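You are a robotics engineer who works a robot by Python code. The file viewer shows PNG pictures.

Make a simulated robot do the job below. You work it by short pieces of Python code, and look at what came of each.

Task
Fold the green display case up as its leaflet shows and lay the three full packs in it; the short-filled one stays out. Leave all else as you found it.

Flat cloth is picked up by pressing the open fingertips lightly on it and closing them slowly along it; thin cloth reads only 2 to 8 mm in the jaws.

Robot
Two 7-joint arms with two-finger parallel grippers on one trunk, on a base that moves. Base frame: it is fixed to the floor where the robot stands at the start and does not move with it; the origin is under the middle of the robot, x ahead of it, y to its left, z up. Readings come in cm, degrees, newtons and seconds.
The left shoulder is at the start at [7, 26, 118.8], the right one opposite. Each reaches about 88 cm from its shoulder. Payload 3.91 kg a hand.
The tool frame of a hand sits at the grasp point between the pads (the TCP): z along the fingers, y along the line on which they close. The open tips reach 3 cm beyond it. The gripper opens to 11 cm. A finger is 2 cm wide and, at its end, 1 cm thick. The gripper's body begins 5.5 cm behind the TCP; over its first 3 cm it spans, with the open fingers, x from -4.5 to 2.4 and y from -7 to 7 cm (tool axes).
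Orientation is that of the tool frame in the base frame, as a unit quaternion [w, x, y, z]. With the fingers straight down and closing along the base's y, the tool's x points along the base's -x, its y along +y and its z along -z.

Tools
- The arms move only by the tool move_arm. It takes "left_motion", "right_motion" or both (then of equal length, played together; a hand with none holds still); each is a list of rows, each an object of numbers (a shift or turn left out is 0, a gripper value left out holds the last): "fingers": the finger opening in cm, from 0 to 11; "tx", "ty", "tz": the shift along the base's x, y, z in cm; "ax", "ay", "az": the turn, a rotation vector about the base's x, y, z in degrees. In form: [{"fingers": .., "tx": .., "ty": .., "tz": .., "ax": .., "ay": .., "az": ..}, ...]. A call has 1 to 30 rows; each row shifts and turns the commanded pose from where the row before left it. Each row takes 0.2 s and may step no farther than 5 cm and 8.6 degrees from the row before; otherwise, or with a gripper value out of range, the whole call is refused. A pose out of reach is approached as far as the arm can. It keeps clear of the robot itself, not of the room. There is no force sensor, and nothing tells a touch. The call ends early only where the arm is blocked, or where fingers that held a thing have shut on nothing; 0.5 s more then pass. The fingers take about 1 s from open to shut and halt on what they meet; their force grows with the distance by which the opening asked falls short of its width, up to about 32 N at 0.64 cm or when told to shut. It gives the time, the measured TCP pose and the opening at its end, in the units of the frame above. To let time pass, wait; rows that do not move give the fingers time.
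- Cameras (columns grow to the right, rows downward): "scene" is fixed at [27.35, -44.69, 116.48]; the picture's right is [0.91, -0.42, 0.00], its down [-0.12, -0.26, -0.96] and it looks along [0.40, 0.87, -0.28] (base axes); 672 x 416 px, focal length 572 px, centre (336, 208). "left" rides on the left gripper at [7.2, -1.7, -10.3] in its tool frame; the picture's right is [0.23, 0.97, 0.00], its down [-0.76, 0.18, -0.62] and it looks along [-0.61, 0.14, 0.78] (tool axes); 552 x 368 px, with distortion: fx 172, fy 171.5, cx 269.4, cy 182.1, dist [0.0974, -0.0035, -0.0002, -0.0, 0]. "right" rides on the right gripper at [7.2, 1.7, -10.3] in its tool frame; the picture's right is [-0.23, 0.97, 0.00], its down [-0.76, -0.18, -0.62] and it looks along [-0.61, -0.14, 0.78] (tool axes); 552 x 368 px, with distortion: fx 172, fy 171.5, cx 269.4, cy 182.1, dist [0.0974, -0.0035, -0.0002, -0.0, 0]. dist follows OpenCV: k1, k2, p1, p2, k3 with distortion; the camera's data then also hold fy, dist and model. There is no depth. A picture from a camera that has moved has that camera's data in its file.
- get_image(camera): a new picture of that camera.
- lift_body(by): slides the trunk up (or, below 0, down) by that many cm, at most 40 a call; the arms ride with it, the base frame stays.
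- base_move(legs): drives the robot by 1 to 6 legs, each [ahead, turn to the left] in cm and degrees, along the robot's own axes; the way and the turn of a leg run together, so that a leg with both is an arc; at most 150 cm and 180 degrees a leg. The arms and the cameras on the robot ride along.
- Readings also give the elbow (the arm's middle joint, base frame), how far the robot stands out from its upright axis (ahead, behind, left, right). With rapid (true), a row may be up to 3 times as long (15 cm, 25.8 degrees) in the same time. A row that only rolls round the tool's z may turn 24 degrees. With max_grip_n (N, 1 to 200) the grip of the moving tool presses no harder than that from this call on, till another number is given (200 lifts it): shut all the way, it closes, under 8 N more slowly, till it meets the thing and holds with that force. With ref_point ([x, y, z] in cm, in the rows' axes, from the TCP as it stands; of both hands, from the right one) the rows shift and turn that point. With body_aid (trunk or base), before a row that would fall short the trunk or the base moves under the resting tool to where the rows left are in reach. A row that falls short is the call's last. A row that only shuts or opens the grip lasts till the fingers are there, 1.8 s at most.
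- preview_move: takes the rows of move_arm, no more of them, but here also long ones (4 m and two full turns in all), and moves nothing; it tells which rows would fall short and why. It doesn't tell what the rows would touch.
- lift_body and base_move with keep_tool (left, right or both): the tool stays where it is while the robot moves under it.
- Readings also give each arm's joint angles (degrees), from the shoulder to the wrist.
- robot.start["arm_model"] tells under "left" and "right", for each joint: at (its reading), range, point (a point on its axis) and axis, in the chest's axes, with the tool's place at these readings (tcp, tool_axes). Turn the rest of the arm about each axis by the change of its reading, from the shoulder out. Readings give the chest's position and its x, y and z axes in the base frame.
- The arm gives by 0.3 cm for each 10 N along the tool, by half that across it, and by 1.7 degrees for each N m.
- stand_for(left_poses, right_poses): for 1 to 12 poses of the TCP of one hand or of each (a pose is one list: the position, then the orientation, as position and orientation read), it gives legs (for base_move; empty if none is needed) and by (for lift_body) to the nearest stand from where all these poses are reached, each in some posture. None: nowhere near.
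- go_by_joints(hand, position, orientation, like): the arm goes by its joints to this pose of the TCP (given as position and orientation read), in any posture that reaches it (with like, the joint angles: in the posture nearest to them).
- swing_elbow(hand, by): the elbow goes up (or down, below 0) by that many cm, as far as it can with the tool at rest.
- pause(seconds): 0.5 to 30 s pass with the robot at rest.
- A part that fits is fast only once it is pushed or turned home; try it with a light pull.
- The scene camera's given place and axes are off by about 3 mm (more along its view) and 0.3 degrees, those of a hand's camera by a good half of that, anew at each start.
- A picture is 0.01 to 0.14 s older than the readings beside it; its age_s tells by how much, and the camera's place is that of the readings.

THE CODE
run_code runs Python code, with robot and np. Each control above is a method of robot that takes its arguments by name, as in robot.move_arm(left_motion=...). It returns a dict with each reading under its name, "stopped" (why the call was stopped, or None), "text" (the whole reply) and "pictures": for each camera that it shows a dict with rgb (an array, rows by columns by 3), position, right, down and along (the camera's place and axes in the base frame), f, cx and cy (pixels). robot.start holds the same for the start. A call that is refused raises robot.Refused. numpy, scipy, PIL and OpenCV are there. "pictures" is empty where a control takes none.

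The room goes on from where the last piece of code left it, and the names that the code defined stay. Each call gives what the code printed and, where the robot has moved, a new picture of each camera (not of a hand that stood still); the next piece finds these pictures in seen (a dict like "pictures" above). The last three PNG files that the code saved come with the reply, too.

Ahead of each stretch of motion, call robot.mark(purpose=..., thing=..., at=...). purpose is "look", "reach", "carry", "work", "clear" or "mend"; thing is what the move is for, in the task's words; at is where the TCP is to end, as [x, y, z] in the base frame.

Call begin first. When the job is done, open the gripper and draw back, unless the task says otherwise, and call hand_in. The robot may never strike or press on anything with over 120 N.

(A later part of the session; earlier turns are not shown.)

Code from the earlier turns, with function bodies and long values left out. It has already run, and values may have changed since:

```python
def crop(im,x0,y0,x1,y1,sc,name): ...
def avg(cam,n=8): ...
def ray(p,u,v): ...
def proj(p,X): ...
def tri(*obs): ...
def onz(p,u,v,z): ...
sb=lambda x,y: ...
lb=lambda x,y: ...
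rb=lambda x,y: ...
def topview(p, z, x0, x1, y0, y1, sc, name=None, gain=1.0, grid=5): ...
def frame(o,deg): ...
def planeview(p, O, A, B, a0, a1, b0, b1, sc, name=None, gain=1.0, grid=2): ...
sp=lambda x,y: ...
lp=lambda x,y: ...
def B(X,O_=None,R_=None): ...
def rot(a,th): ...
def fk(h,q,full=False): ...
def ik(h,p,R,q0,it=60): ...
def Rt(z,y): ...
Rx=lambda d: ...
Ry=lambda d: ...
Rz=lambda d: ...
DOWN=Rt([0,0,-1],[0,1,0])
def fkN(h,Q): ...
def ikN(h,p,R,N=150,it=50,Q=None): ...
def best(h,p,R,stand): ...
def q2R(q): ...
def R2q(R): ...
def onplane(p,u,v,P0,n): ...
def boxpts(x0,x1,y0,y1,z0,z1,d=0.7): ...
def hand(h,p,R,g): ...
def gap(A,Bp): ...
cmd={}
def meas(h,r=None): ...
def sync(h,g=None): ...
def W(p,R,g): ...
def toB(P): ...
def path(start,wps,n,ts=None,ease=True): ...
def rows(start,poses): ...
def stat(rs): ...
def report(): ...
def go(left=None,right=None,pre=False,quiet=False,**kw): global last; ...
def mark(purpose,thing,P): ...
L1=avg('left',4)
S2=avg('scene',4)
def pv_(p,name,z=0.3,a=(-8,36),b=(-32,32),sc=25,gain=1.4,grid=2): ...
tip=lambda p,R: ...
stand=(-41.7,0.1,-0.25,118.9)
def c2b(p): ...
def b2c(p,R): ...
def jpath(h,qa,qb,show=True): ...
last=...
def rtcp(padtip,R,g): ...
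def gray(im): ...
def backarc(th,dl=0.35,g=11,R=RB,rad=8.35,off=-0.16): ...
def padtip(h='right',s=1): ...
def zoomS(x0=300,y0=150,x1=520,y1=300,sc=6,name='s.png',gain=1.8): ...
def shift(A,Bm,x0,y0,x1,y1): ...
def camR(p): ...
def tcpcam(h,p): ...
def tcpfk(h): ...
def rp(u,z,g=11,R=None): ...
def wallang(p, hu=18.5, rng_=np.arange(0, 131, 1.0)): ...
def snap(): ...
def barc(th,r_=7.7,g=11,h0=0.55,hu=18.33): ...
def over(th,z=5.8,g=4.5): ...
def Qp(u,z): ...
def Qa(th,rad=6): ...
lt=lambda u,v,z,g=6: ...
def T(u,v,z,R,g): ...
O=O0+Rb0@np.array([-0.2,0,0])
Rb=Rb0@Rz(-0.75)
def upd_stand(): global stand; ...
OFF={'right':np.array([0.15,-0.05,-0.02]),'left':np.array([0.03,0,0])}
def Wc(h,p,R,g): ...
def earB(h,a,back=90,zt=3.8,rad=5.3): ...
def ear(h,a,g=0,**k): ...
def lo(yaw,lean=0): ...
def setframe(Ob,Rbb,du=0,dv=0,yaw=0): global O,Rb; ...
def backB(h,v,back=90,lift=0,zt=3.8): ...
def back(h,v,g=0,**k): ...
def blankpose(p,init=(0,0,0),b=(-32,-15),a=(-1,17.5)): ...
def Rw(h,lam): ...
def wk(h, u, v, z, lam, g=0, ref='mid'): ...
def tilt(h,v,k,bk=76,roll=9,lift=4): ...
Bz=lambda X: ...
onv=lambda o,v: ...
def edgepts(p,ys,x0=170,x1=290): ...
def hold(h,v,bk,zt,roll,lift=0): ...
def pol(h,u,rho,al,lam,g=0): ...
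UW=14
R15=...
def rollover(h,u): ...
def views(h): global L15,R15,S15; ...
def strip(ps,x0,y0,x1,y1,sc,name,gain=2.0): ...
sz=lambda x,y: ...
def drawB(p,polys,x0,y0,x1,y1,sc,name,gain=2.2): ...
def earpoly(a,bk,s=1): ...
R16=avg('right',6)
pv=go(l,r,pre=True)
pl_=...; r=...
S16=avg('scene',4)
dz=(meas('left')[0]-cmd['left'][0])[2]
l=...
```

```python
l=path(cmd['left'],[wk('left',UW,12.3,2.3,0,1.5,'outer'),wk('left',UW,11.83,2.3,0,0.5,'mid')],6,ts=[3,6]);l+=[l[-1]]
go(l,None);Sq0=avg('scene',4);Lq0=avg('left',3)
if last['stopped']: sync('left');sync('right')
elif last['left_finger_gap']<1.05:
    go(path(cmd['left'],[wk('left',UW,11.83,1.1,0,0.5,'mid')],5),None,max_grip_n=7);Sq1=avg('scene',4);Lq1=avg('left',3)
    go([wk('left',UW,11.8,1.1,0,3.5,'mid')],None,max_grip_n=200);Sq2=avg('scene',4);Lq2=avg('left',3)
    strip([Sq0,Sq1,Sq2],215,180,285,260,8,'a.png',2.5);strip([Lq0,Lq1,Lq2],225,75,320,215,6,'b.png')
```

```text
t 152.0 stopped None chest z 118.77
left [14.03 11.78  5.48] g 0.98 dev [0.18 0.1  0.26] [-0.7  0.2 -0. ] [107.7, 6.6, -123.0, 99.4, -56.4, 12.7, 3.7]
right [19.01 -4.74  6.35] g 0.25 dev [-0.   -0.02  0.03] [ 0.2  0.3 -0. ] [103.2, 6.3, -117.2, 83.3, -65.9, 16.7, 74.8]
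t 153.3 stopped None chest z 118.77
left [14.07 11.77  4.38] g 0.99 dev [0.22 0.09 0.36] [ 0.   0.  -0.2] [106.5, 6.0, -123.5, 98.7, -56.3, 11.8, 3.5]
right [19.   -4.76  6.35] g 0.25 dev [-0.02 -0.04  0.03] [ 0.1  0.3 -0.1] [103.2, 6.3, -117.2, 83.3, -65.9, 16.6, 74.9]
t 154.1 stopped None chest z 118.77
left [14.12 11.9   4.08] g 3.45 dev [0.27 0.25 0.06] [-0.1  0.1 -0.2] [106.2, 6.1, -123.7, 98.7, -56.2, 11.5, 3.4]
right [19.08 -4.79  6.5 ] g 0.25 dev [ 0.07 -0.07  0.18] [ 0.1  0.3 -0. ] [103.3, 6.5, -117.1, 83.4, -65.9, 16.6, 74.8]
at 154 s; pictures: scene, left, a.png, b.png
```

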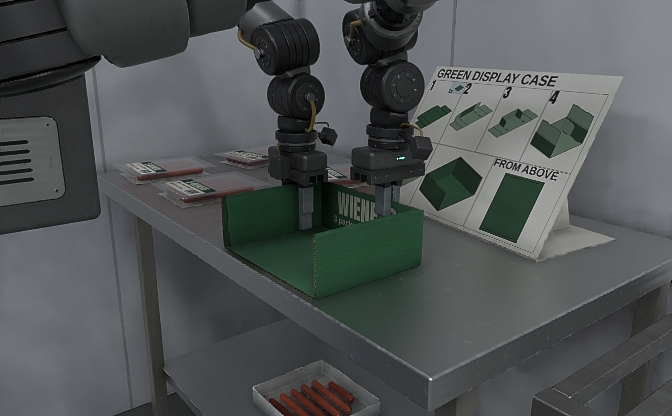

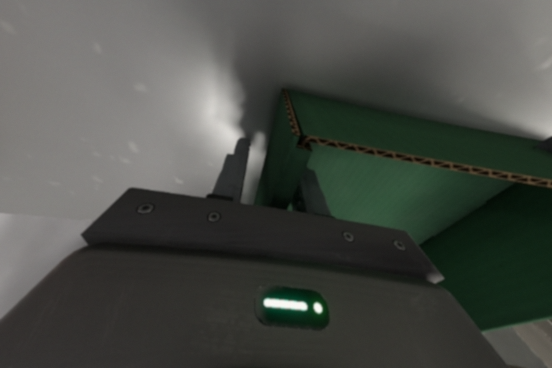

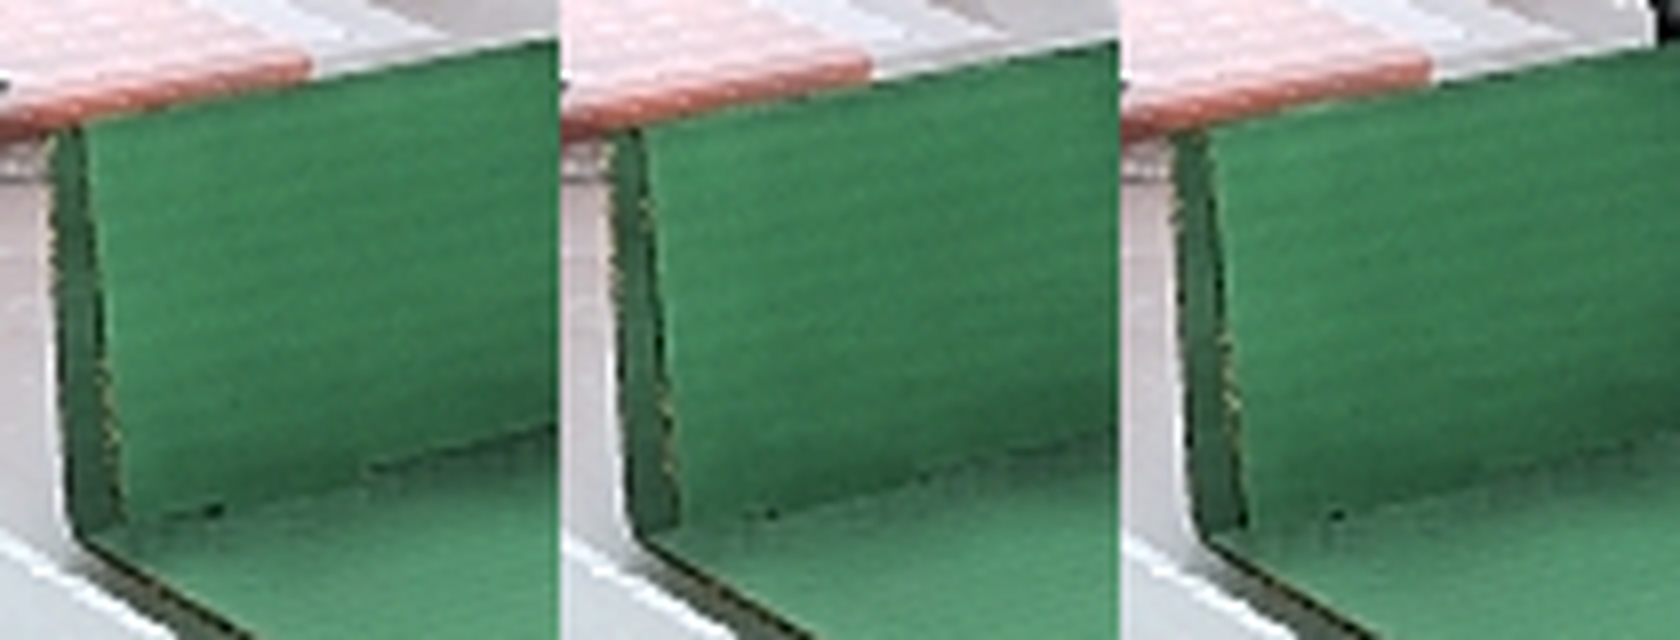

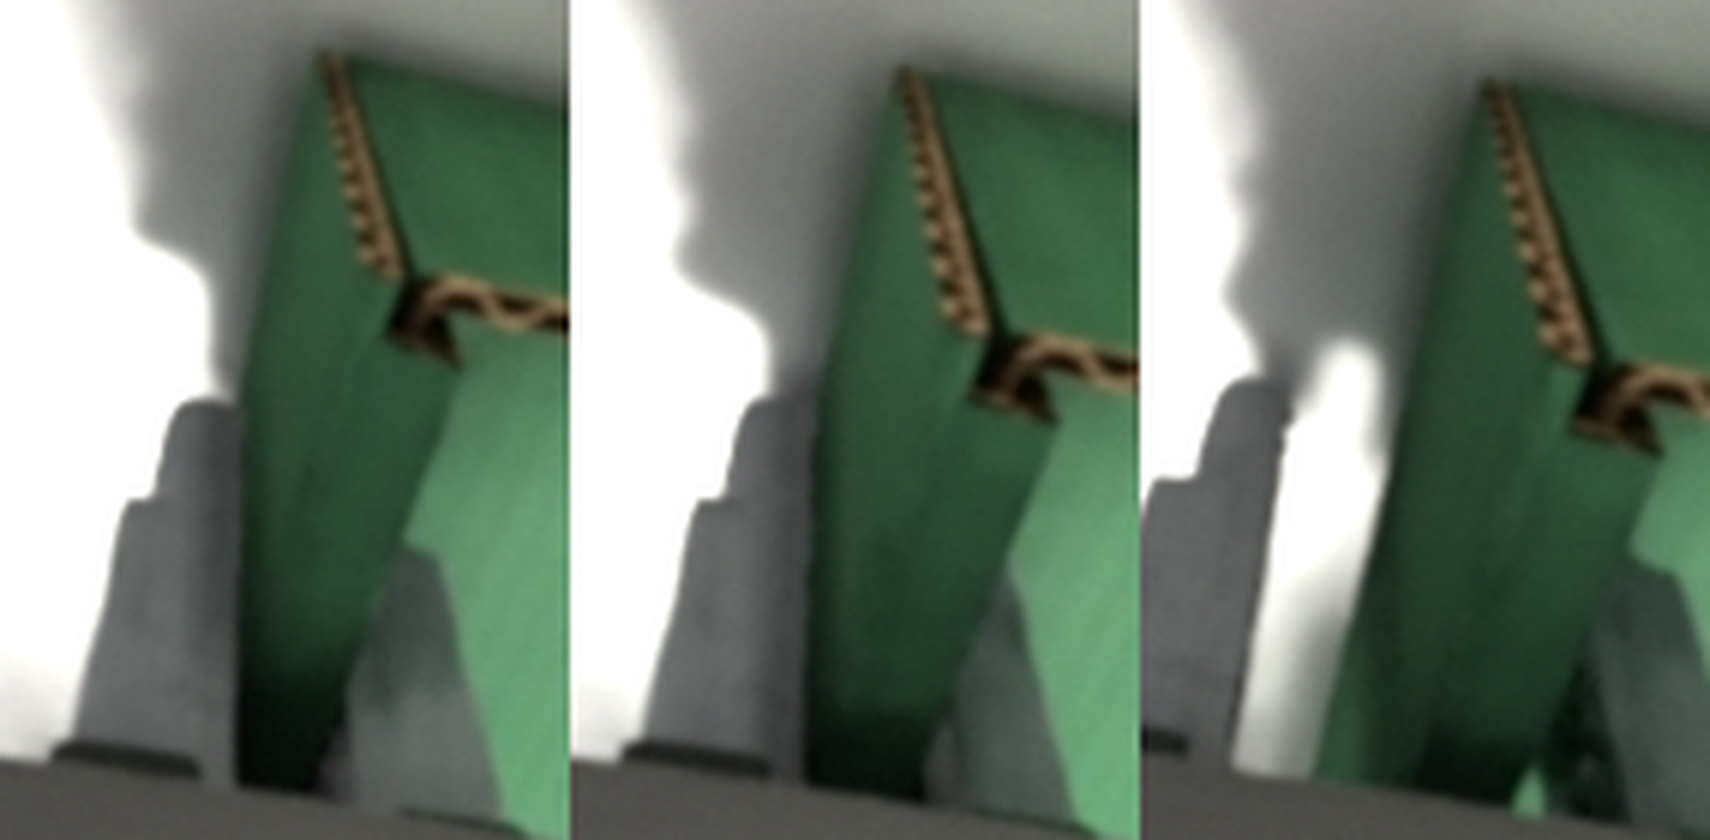

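```python
upd_stand();print(np.round(stand,1))
pv_(S2,'a.png',2.27,(-8,62),(8,88),19,1.7,5);pv_(L1,'b.png',2.27,(-8,62),(8,88),19,1.5,5)
print('edge',Bz(onz(S2,432,380,85)),Bz(onz(S2,107,183,85)))
HZ=Rt([1,0,0],[0,0,1]);print(HZ[:,0])
def fam(h,p,R,st):
    u,v,hd,zc=st; Rc=Rz(hd); pc=Rc.T@(np.array(p)+[0,0,85]-[u,v,zc]);Q,mg,el=ikN(h,pc,Rc.T@R,N=250)
    out=[]
    for sel in (Q[:,2]<0,Q[:,2]>=0):
        sel=sel&(Q[:,1]<90)
        if sel.any():
            i=np.where(sel)[0][mg[sel].argmax()];out.append((int(mg[i]),Q[i].round().astype(int).tolist(),el[i].round().astype(int).tolist()))
    return out
for zc in(119,127):
    st=stand[:3]+(zc,);print(zc)
    for yaw in(25,40,55): print(' pick',yaw,fam('right',(-3.8,20,1.1),Rz(yaw)@HZ,st))
    for yaw in(0,20,35): print(' case',yaw,fam('right',(-3.8,-3,1.5),Rz(yaw)@HZ,st),fam('right',(-1,-3,6.5),Rz(yaw)@HZ,st)[:1])
```

```text
[-36.9   6.   -2.4 118.8]
edge [ -1.27 -33.08   0.  ] [-0.58 67.54  0.  ]
[0. 1. 0.]
119
 pick 25 [(18, [3, -5, -90, 101, 64, -10, 77], [9, -20, -37])]
 pick 40 [(27, [10, 4, -91, 108, 50, -16, 86], [14, -26, -37])]
 pick 55 [(33, [24, 11, -99, 110, 41, -19, 103], [22, -30, -35])]
 case 0 [(19, [-16, 10, -69, 124, 64, 2, 68], [-3, -30, -37])] [(12, [-8, 8, -73, 132, 71, -5, 58], [2, -28, -38])]
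 case 20 [(14, [-2, 28, -84, 129, 63, -7, 81], [6, -41, -35]), (0, [-41, -23, 4, 129, -39, -6, 76], [-14, -12, -29])] [(7, [-30, 3, -28, 136, 3, -18, 77], [-9, -26, -34])]
 case 35 [(14, [23, 36, -112, 130, 70, -9, 95], [19, -46, -30]), (13, [-33, -9, 4, 130, -46, -8, 91], [-11, -20, -33])] [(7, [-20, 20, -31, 137, -1, -19, 96], [-3, -38, -35])]
127
 pick 25 [(18, [1, -4, -88, 85, 61, -1, 91], [8, -20, -37])]
 pick 40 [(27, [8, 4, -90, 92, 47, -5, 97], [12, -26, -38])]
 pick 55 [(33, [15, 11, -90, 96, 31, -4, 105], [17, -30, -36])]
 case 0 [(30, [-22, 8, -57, 108, 53, 11, 82], [-5, -29, -36])] [(27, [-17, 8, -59, 117, 55, 3, 75], [-3, -29, -37])]
 case 20 [(31, [-9, 26, -73, 113, 52, 3, 93], [3, -40, -35]), (7, [-37, -15, 1, 114, -32, 7, 72], [-13, -16, -31])] [(22, [2, 28, -83, 121, 61, -7, 89], [9, -41, -35])]
 case 35 [(30, [8, 36, -91, 113, 52, 2, 105], [11, -46, -32]), (17, [-32, -6, 2, 114, -42, 4, 82], [-10, -22, -34])] [(22, [21, 37, -103, 122, 62, -8, 103], [18, -46, -30])]
at 154 s; pictures: a.png, b.png
```

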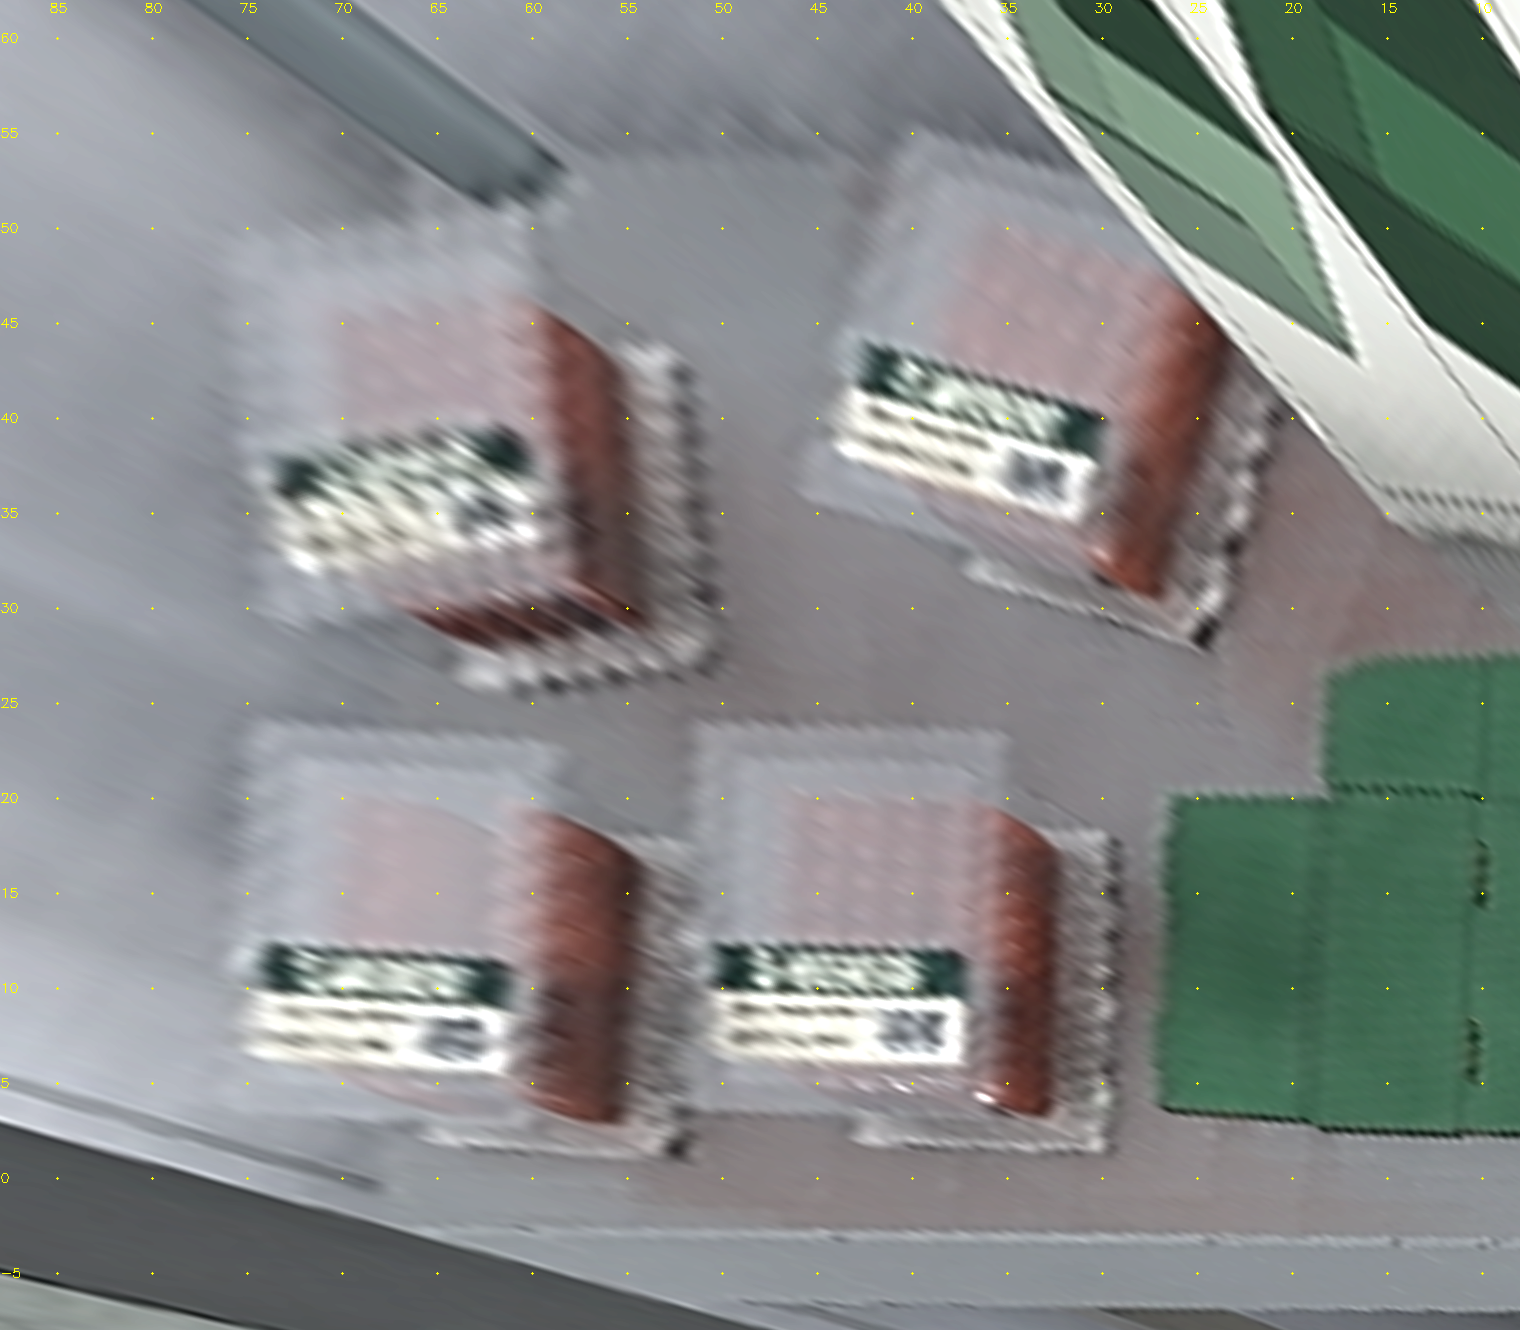

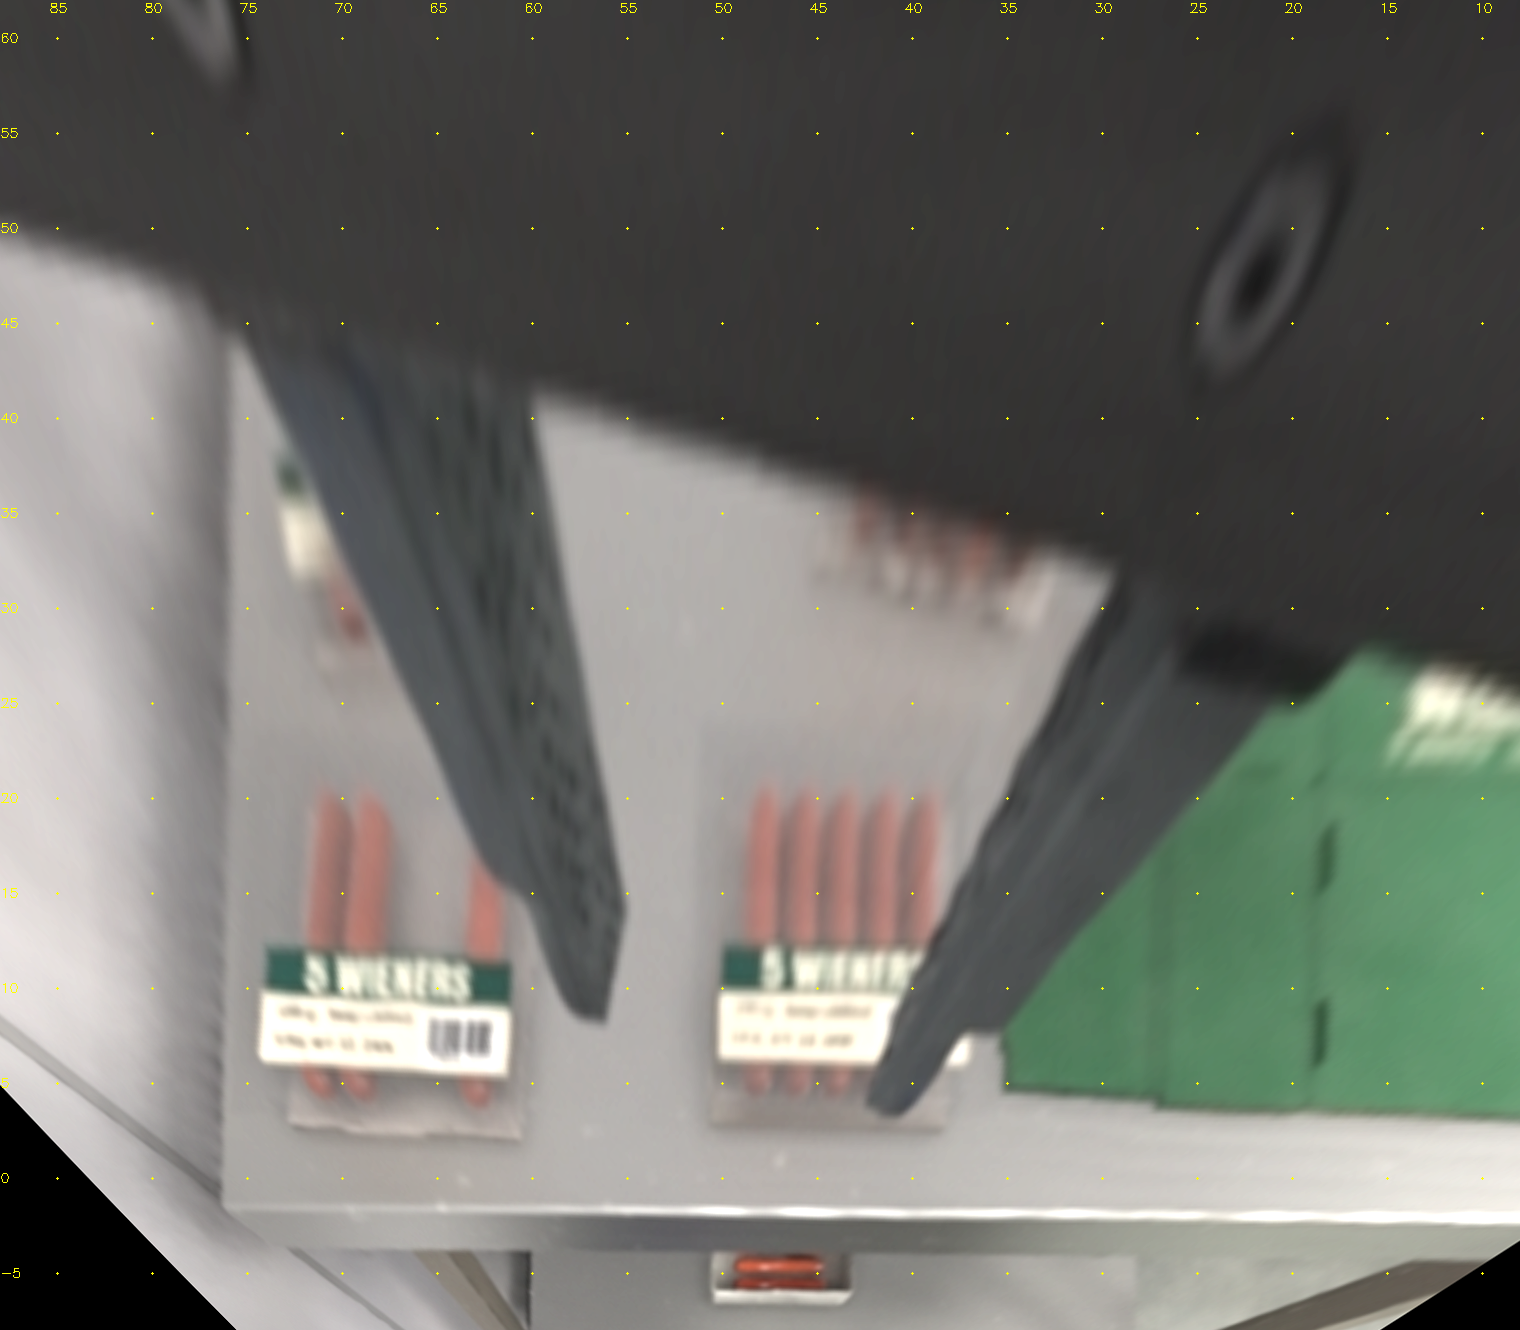

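```python
def lp_(u,v,z,yaw,tilt=0,g=10.5,az=None):
    # left fingertips' lowest edge at (u,v,z), closing line across heading yaw, pitched forward by tilt
    R=Rz(yaw)@Ry(-tilt)@Rz(180)@DOWN;return Wc('left',np.array([u,v,z])-R@[-1 if tilt>0 else 0,0,3],R,g)
def rh(u,v,z,yaw,g,pitch=0):
    R=Rz(yaw)@Ry(pitch)@HZ;return Wc('right',np.array([u,v,z])-3*R[:,2],R,g)
qa=np.array(last['right_joint angles']);qb=np.array([8,8,-90,112,52,-14,85.])
Q=np.linspace(qa,qb,7);P_,R_,pts,_=fkN('right',Q)
for p,R in zip(P_,R_): print(c2b(p).round(),(Rz(stand[2])@R)[:,2].round(2),(Rz(stand[2])@R)[:,0].round(2))
Rj=[Rz(stand[2])@R for R in R_]
r=[cmd['right'][:2]+(3.5,)]*2
r+=path(r[-1],[back('right',-4.8,3.5,back=89,zt=9.8),W((8,-4,16),Rj[1],4.5),W((-2,0,15),Rj[2],5.5),W((-7,6,11),Rj[3],6),W((-9,11,6.5),Rj[4],6),W((-10,13,3),Rj[5],6),rh(-10.5,15.5,1.1,35,6)],28,ts=[3,7,10.5,14,17.5,21,25])
l=path(cmd['left'],[wk('left',UW,11.9,9.8,0,3.5),lp_(14,20,11,0,0,6),lp_(14.2,40,8,-0.7),lp_(14.2,43.5,3.5,-0.7)],18,ts=[5,8.5,15,18]);l+=[l[-1]]*(len(r)-len(l))
print(min(gap(hand('left',*a),hand('right',*b)) for a,b in zip(l,r)))
pv=go(l,r,pre=True)
```

```text
[19. -5.  6.] [-0.01  0.   -1.  ] [-0. -1. -0.]
[11.  7. -3.] [-0.16  0.39 -0.91] [ 0.04 -0.92 -0.4 ]
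[ 2. 18. -5.] [-0.26  0.73 -0.64] [-0.12 -0.68 -0.72]
[-5. 24. -2.] [-0.19  0.95 -0.27] [-0.42 -0.32 -0.85]
[-6. 27.  3.] [0.08 1.   0.05] [-0.69  0.1  -0.72]
[-5. 24.  5.] [0.47 0.87 0.17] [-0.78  0.49 -0.38]
[-4. 16.  1.] [0.8  0.61 0.02] [-0.61  0.8   0.02]
6.3
{'left_motion': (30, np.float64(5.5), np.float64(0.2)), 'right_motion': (30, np.float64(4.4), np.float64(11.9))}
every row is in reach
at 154 s; pictures: scene
```

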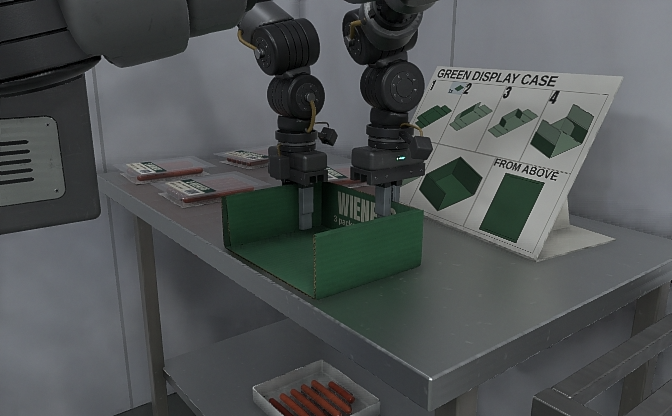

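```python
casepts=np.vstack([boxpts(0,18.8,11.2,12.3,0,8.6,.5),boxpts(0,18.8,-12.3,-11.2,0,8.6,.5),boxpts(18.5,18.9,-12.3,12.3,0,8.6,.5)])
def clear(h,seq):
    for i,P in enumerate(seq):
        p,R,g=toB(P);H=hand(h,p+OFF[h],R,g)
        over=H[(H[:,0]>-1.05)]
        # distance to table slab (u>-1.05,z<0)
        d=np.hypot(np.maximum(-1.05-H[:,0],0),np.maximum(H[:,2],0)).min()
        print(i,p.round(1),R[:,2].round(2),round(g,1),'case',gap(casepts,H),'table',d.round(1))
clear('right',r);clear('left',l)
S=zoomS(0,0,672,416,2)
```

```text
0 [19.  -4.7  6.3] [-0.01  0.   -1.  ] 3.5 case 1.4 table 3.3
1 [19.  -4.7  6.3] [-0.01  0.   -1.  ] 3.5 case 1.4 table 3.3
2 [19.1 -4.7  7.3] [-0.01  0.   -1.  ] 3.5 case 1.4 table 4.2
3 [19.1 -4.7  8.3] [-0.01  0.   -1.  ] 3.5 case 1.3 table 5.3
4 [19.2 -4.7  9.5] [-0.01  0.   -1.  ] 3.5 case 1.3 table 6.4
5 [19.2 -4.7 10.6] [-0.01  0.   -1.  ] 3.5 case 1.3 table 7.6
6 [19.2 -4.7 11.8] [-0.01  0.   -1.  ] 3.5 case 1.3 table 8.7
7 [19.2 -4.7 12.9] [-0.02  0.   -1.  ] 3.5 case 1.8 table 9.8
8 [18.3 -4.7 13.9] [-0.05  0.09 -1.  ] 3.7 case 2.3 table 10.6
9 [15.6 -4.7 14.8] [-0.08  0.18 -0.98] 4.0 case 2.9 table 11.5
10 [11.8 -4.5 15.7] [-0.12  0.28 -0.95] 4.2 case 5.5 table 12.2
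11 [ 7.8 -4.  16. ] [-0.16  0.39 -0.91] 4.5 case 8.5 table 12.4
12 [ 4.  -2.7 15.8] [-0.2   0.53 -0.82] 4.9 case 9.7 table 12.1
13 [-0.  -1.  15.4] [-0.24  0.66 -0.72] 5.3 case 6.8 table 11.7
14 [-3.1  0.8 14.6] [-0.25  0.77 -0.58] 5.6 case 4.2 table 11.0
15 [-5.4  3.3 13. ] [-0.23  0.87 -0.43] 5.8 case 4.7 table 9.6
16 [-6.9  5.9 11.1] [-0.19  0.94 -0.27] 6.0 case 2.1 table 8.0
17 [-8.   8.1  9.3] [-0.1   0.99 -0.14] 6.0 case 2.5 table 5.8
18 [-8.7 10.1  7.5] [ 0.01  1.   -0.02] 6.0 case 2.7 table 5.3
19 [-9.1 11.3  6. ] [0.13 0.99 0.08] 6.0 case 5.4 table 4.6
20 [-9.4 12.2  4.7] [0.26 0.96 0.13] 6.0 case 6.0 table 4.9
21 [-9.7 12.7  3.6] [0.38 0.91 0.16] 6.0 case 6.5 table 5.0
22 [-10.1  13.    2.9] [0.48 0.86 0.17] 6.0 case 6.9 table 5.4
23 [-10.5  13.2   2.4] [0.57 0.81 0.14] 6.0 case 7.4 table 5.9
24 [-11.   13.4   2. ] [0.64 0.76 0.12] 6.0 case 8.0 table 6.5
25 [-11.4  13.5   1.7] [0.69 0.71 0.09] 6.0 case 8.6 table 7.1
26 [-11.8  13.6   1.5] [0.74 0.67 0.07] 6.0 case 9.1 table 7.6
27 [-12.1  13.7   1.3] [0.77 0.64 0.05] 6.0 case 9.6 table 8.0
28 [-12.5  13.8   1.2] [0.8  0.6  0.02] 6.0 case 10.0 table 8.5
29 [-12.8  13.9   1.2] [ 0.82  0.57 -0.  ] 6.0 case 10.2 table 8.9
0 [13.8 11.7  5.1] [ 0.  0. -1.] 3.5 case 1.2 table 2.1
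1 [13.8 11.7  6.2] [ 0.  0. -1.] 3.5 case 1.1 table 3.3
2 [13.8 11.7  7.6] [ 0.  0. -1.] 3.5 case 1.1 table 4.7
3 [13.8 11.7  9.3] [ 0.  0. -1.] 3.5 case 1.1 table 6.3
4 [13.8 11.7 11. ] [ 0.  0. -1.] 3.5 case 1.1 table 8.0
5 [13.8 11.7 12.4] [ 0.  0. -1.] 3.5 case 1.4 table 9.5
6 [13.8 12.6 13.2] [ 0.  0. -1.] 4.1 case 1.7 table 10.3
7 [13.8 16.7 13.8] [ 0.  0. -1.] 5.2 case 2.4 table 10.9
8 [13.9 21.2 13.9] [ 0.  0. -1.] 6.3 case 5.5 table 11.0
9 [13.9 26.5 13.5] [ 0.  0. -1.] 7.4 case 9.8 table 10.6
10 [14.  31.9 12.8] [ 0.  0. -1.] 8.5 case 14.5 table 9.9
11 [14.  36.4 12. ] [ 0.  0. -1.] 9.5 case 18.2 table 9.1
12 [14.  39.3 11.2] [ 0.  0. -1.] 10.3 case 20.6 table 8.2
13 [14.1 40.9 10.2] [ 0.  0. -1.] 10.5 case 22.0 table 7.3
14 [14.1 42.   9.1] [ 0.  0. -1.] 10.5 case 23.1 table 6.2
15 [14.1 42.7  8. ] [ 0.  0. -1.] 10.5 case 23.7 table 5.1
16 [14.1 43.1  7.2] [ 0.  0. -1.] 10.5 case 24.2 table 4.3
17 [14.1 43.4  6.4] [ 0.  0. -1.] 10.5 case 24.4 table 3.5
18 [14.1 43.4  6.4] [ 0.  0. -1.] 10.5 case 24.4 table 3.5
19 [14.1 43.4  6.4] [ 0.  0. -1.] 10.5 case 24.4 table 3.5
20 [14.1 43.4  6.4] [ 0.  0. -1.] 10.5 case 24.4 table 3.5
21 [14.1 43.4  6.4] [ 0.  0. -1.] 10.5 case 24.4 table 3.5
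22 [14.1 43.4  6.4] [ 0.  0. -1.] 10.5 case 24.4 table 3.5
23 [14.1 43.4  6.4] [ 0.  0. -1.] 10.5 case 24.4 table 3.5
24 [14.1 43.4  6.4] [ 0.  0. -1.] 10.5 case 24.4 table 3.5
25 [14.1 43.4  6.4] [ 0.  0. -1.] 10.5 case 24.4 table 3.5
26 [14.1 43.4  6.4] [ 0.  0. -1.] 10.5 case 24.4 table 3.5
27 [14.1 43.4  6.4] [ 0.  0. -1.] 10.5 case 24.4 table 3.5
28 [14.1 43.4  6.4] [ 0.  0. -1.] 10.5 case 24.4 table 3.5
29 [14.1 43.4  6.4] [ 0.  0. -1.] 10.5 case 24.4 table 3.5
at 154 s; pictures: s.png
```

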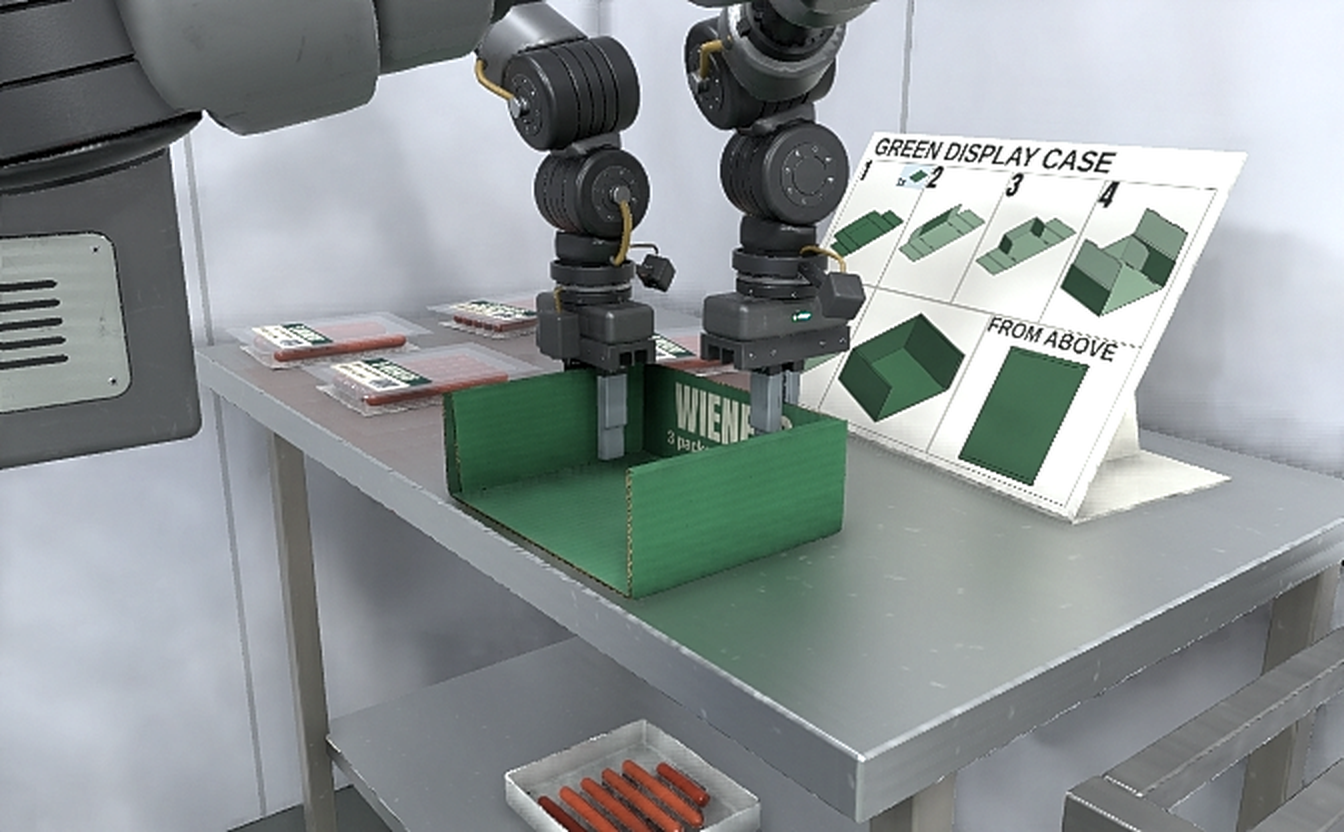

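```python
bump=np.exp(-((np.arange(30)-16.5)/3.2)**2)*1.6
r2=[(P[0]-Rb[:,0]*b,P[1],P[2]) for P,b in zip(r,bump)]
for i in range(13,21):
    p,R,g=toB(r2[i]);print(i,gap(casepts,hand('right',p,R,g)),end='; ')
pr=go(l,r2,pre=True)
```

```text
13 6.9; 14 4.6; 15 4.9; 16 3.3; 17 3.7; 18 3.8; 19 6.1; 20 6.3; {'left_motion': (30, np.float64(5.5), np.float64(0.2)), 'right_motion': (30, np.float64(4.6), np.float64(11.9))}
every row is in reach
at 154 s; pictures: scene
```

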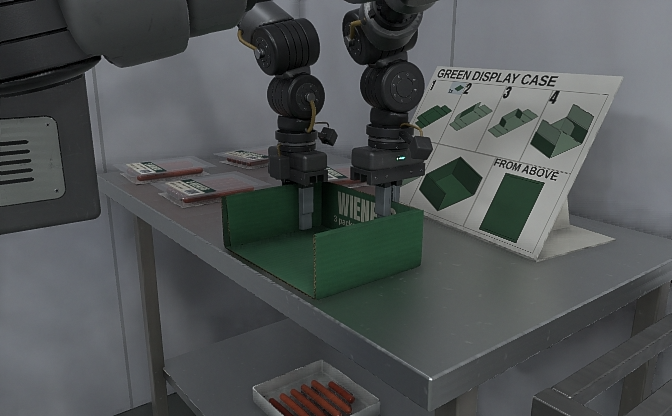

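```python
mark('reach','full pack',l[-1]); go(l,r2,rapid=True);upd_stand();print(stand)
```

```text
t 161.2 stopped None chest z 118.96
left [14.2  43.67  6.5 ] g 10.55 dev [0.15 0.32 0.08] [-0.1  0.1  0.1] [112.1, 49.5, -128.2, 105.2, -66.1, 8.5, -35.6]
right [-12.94  13.87   1.12] g 6.02 dev [-0.16  0.01 -0.03] [ 0.  -0.  -0.2] [-10.5, 11.1, -87.0, 119.1, 48.9, -3.9, 70.4]
(np.float64(-36.65064633891468), np.float64(6.057686743295408), np.float64(-2.4192915443319043), np.float64(118.96))
at 161 s; pictures: scene, right, left
```

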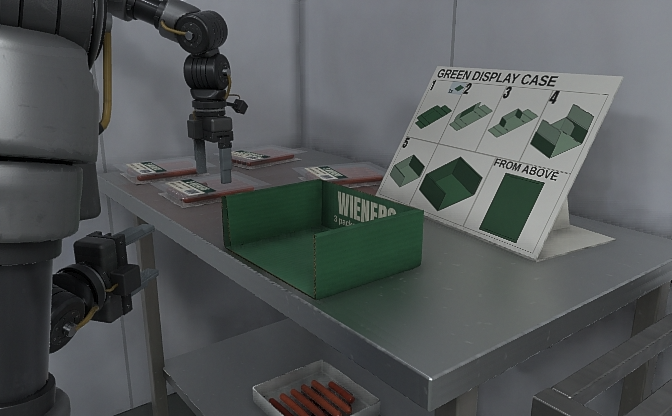

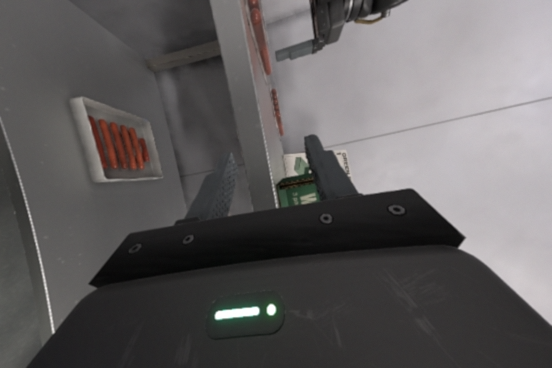

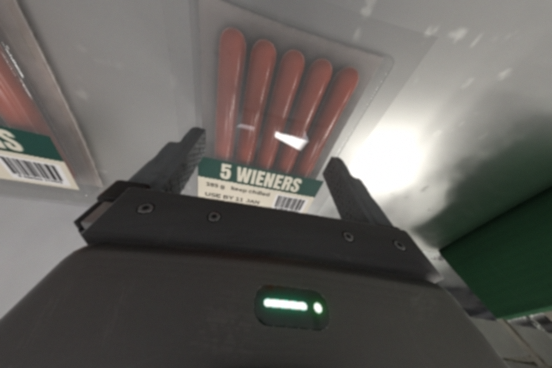

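```python
L20=avg('left',3);pv_(L20,'a.png',2.27,(0,32),(28,58),28,1.5,2)
S20=zoomS(90,110,450,330,4)
```

```text
at 161 s; pictures: a.png, s.png
```

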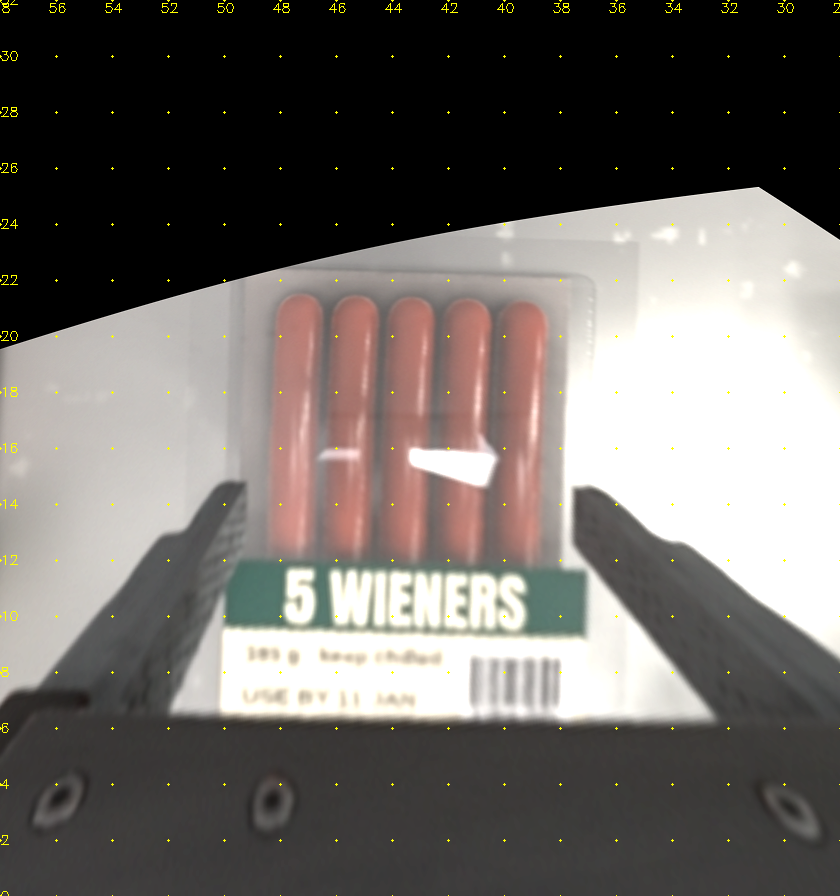

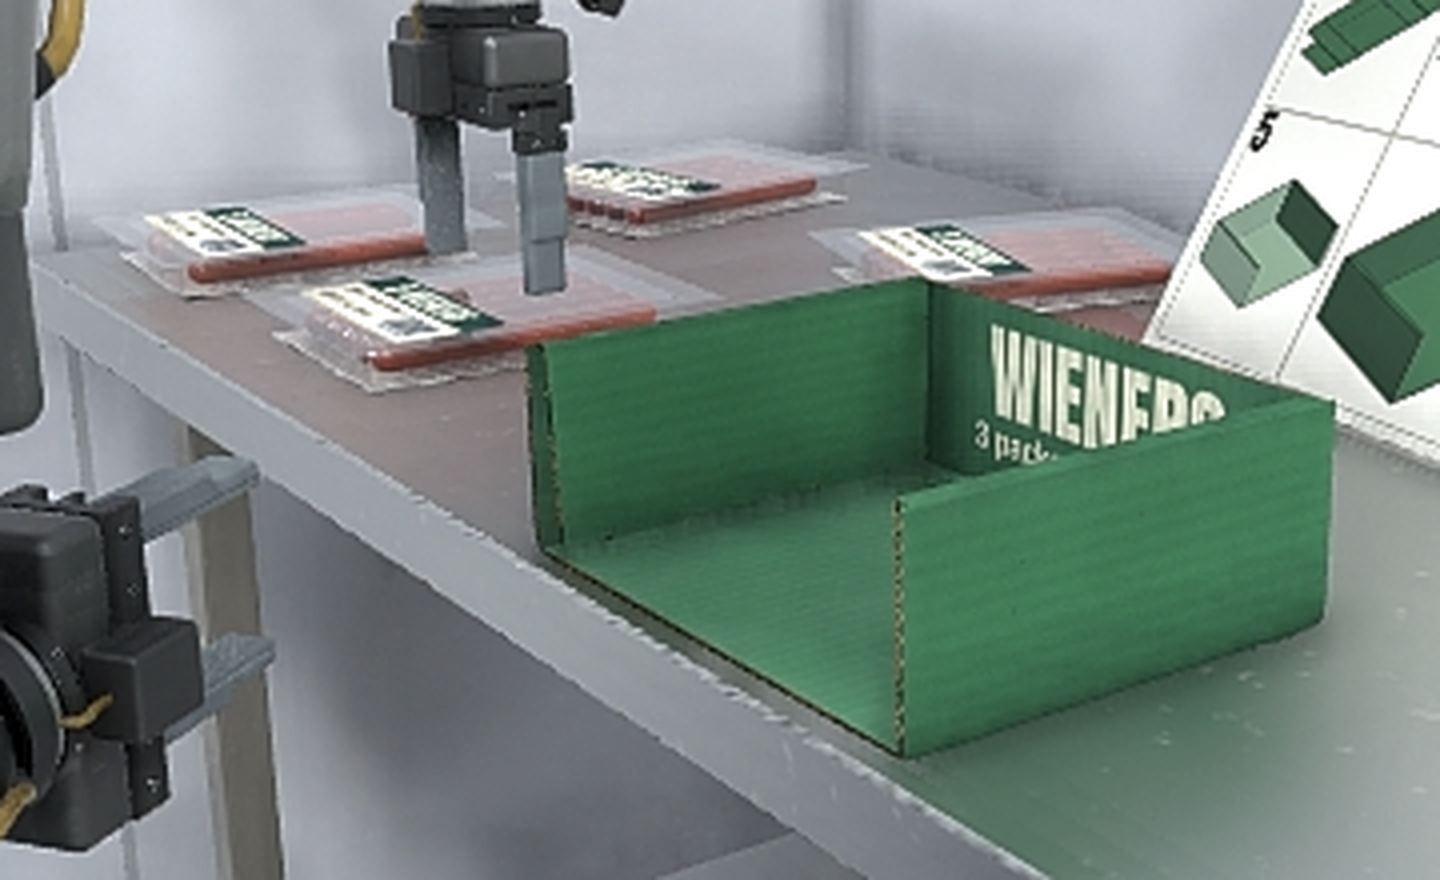

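```python
P=lp_(13.8,43.3,2.02,-1)
mark('reach','full pack',P); go(path(cmd['left'],[P],4))
print(toB(meas('left'))[0][2]-3)
```

```text
t 162.3 stopped None chest z 118.66
left [13.88 43.45  5.41] g 10.56 dev [0.23 0.3  0.47] [-0.  -0.2  0. ] [108.8, 50.5, -124.7, 105.5, -67.7, 6.2, -36.0]
right [-12.84  13.88   1.07] g 6.02 dev [-0.07  0.02 -0.08] [ 0.  -0.  -0.2] [-10.5, 11.0, -87.0, 119.3, 49.0, -4.1, 70.2]
2.4099999999999966
at 162 s; pictures: scene, left
```

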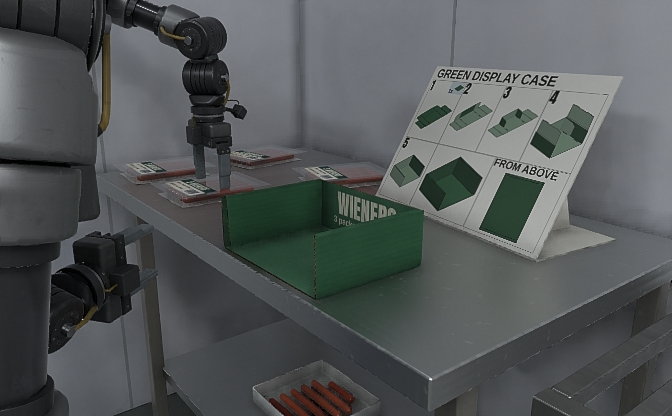

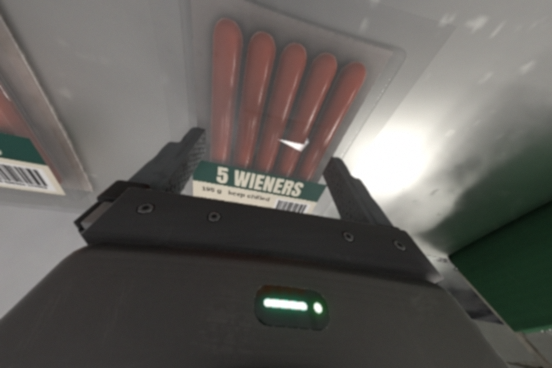

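```python
L21=avg('left',2)
P=lp_(1.9,27.0,2.12,-55)
seq=path(cmd['left'],[lp_(8.6,35.2,2.1,-30),P],14)
pr=go(seq,pre=True)
Hr=hand('right',*toB(cmd['right']));print(min(gap(Hr,hand('left',*toB(s))) for s in seq))
if 'every row' in pr['text']:
    mark('carry','full pack',P); go(seq)
    L22=avg('left',3);pv_(L22,'a.png',2.35,(-14,18),(10,44),26,1.5,2)
```

```text
{'left_motion': (14, np.float64(2.3), np.float64(6.1))}
every row is in reach
9.6
t 165.6 stopped None chest z 118.82
left [ 2.02 27.12  5.34] g 10.54 dev [0.27 0.27 0.3 ] [-0.2 -0.  -0.1] [106.3, 32.2, -119.2, 136.0, -65.9, -4.5, -43.3]
right [-12.8   13.9    1.06] g 6.02 dev [-0.02  0.04 -0.09] [ 0.  -0.  -0.2] [-10.5, 11.0, -87.0, 119.1, 48.9, -3.9, 70.3]
at 166 s; pictures: scene, left, a.png
```

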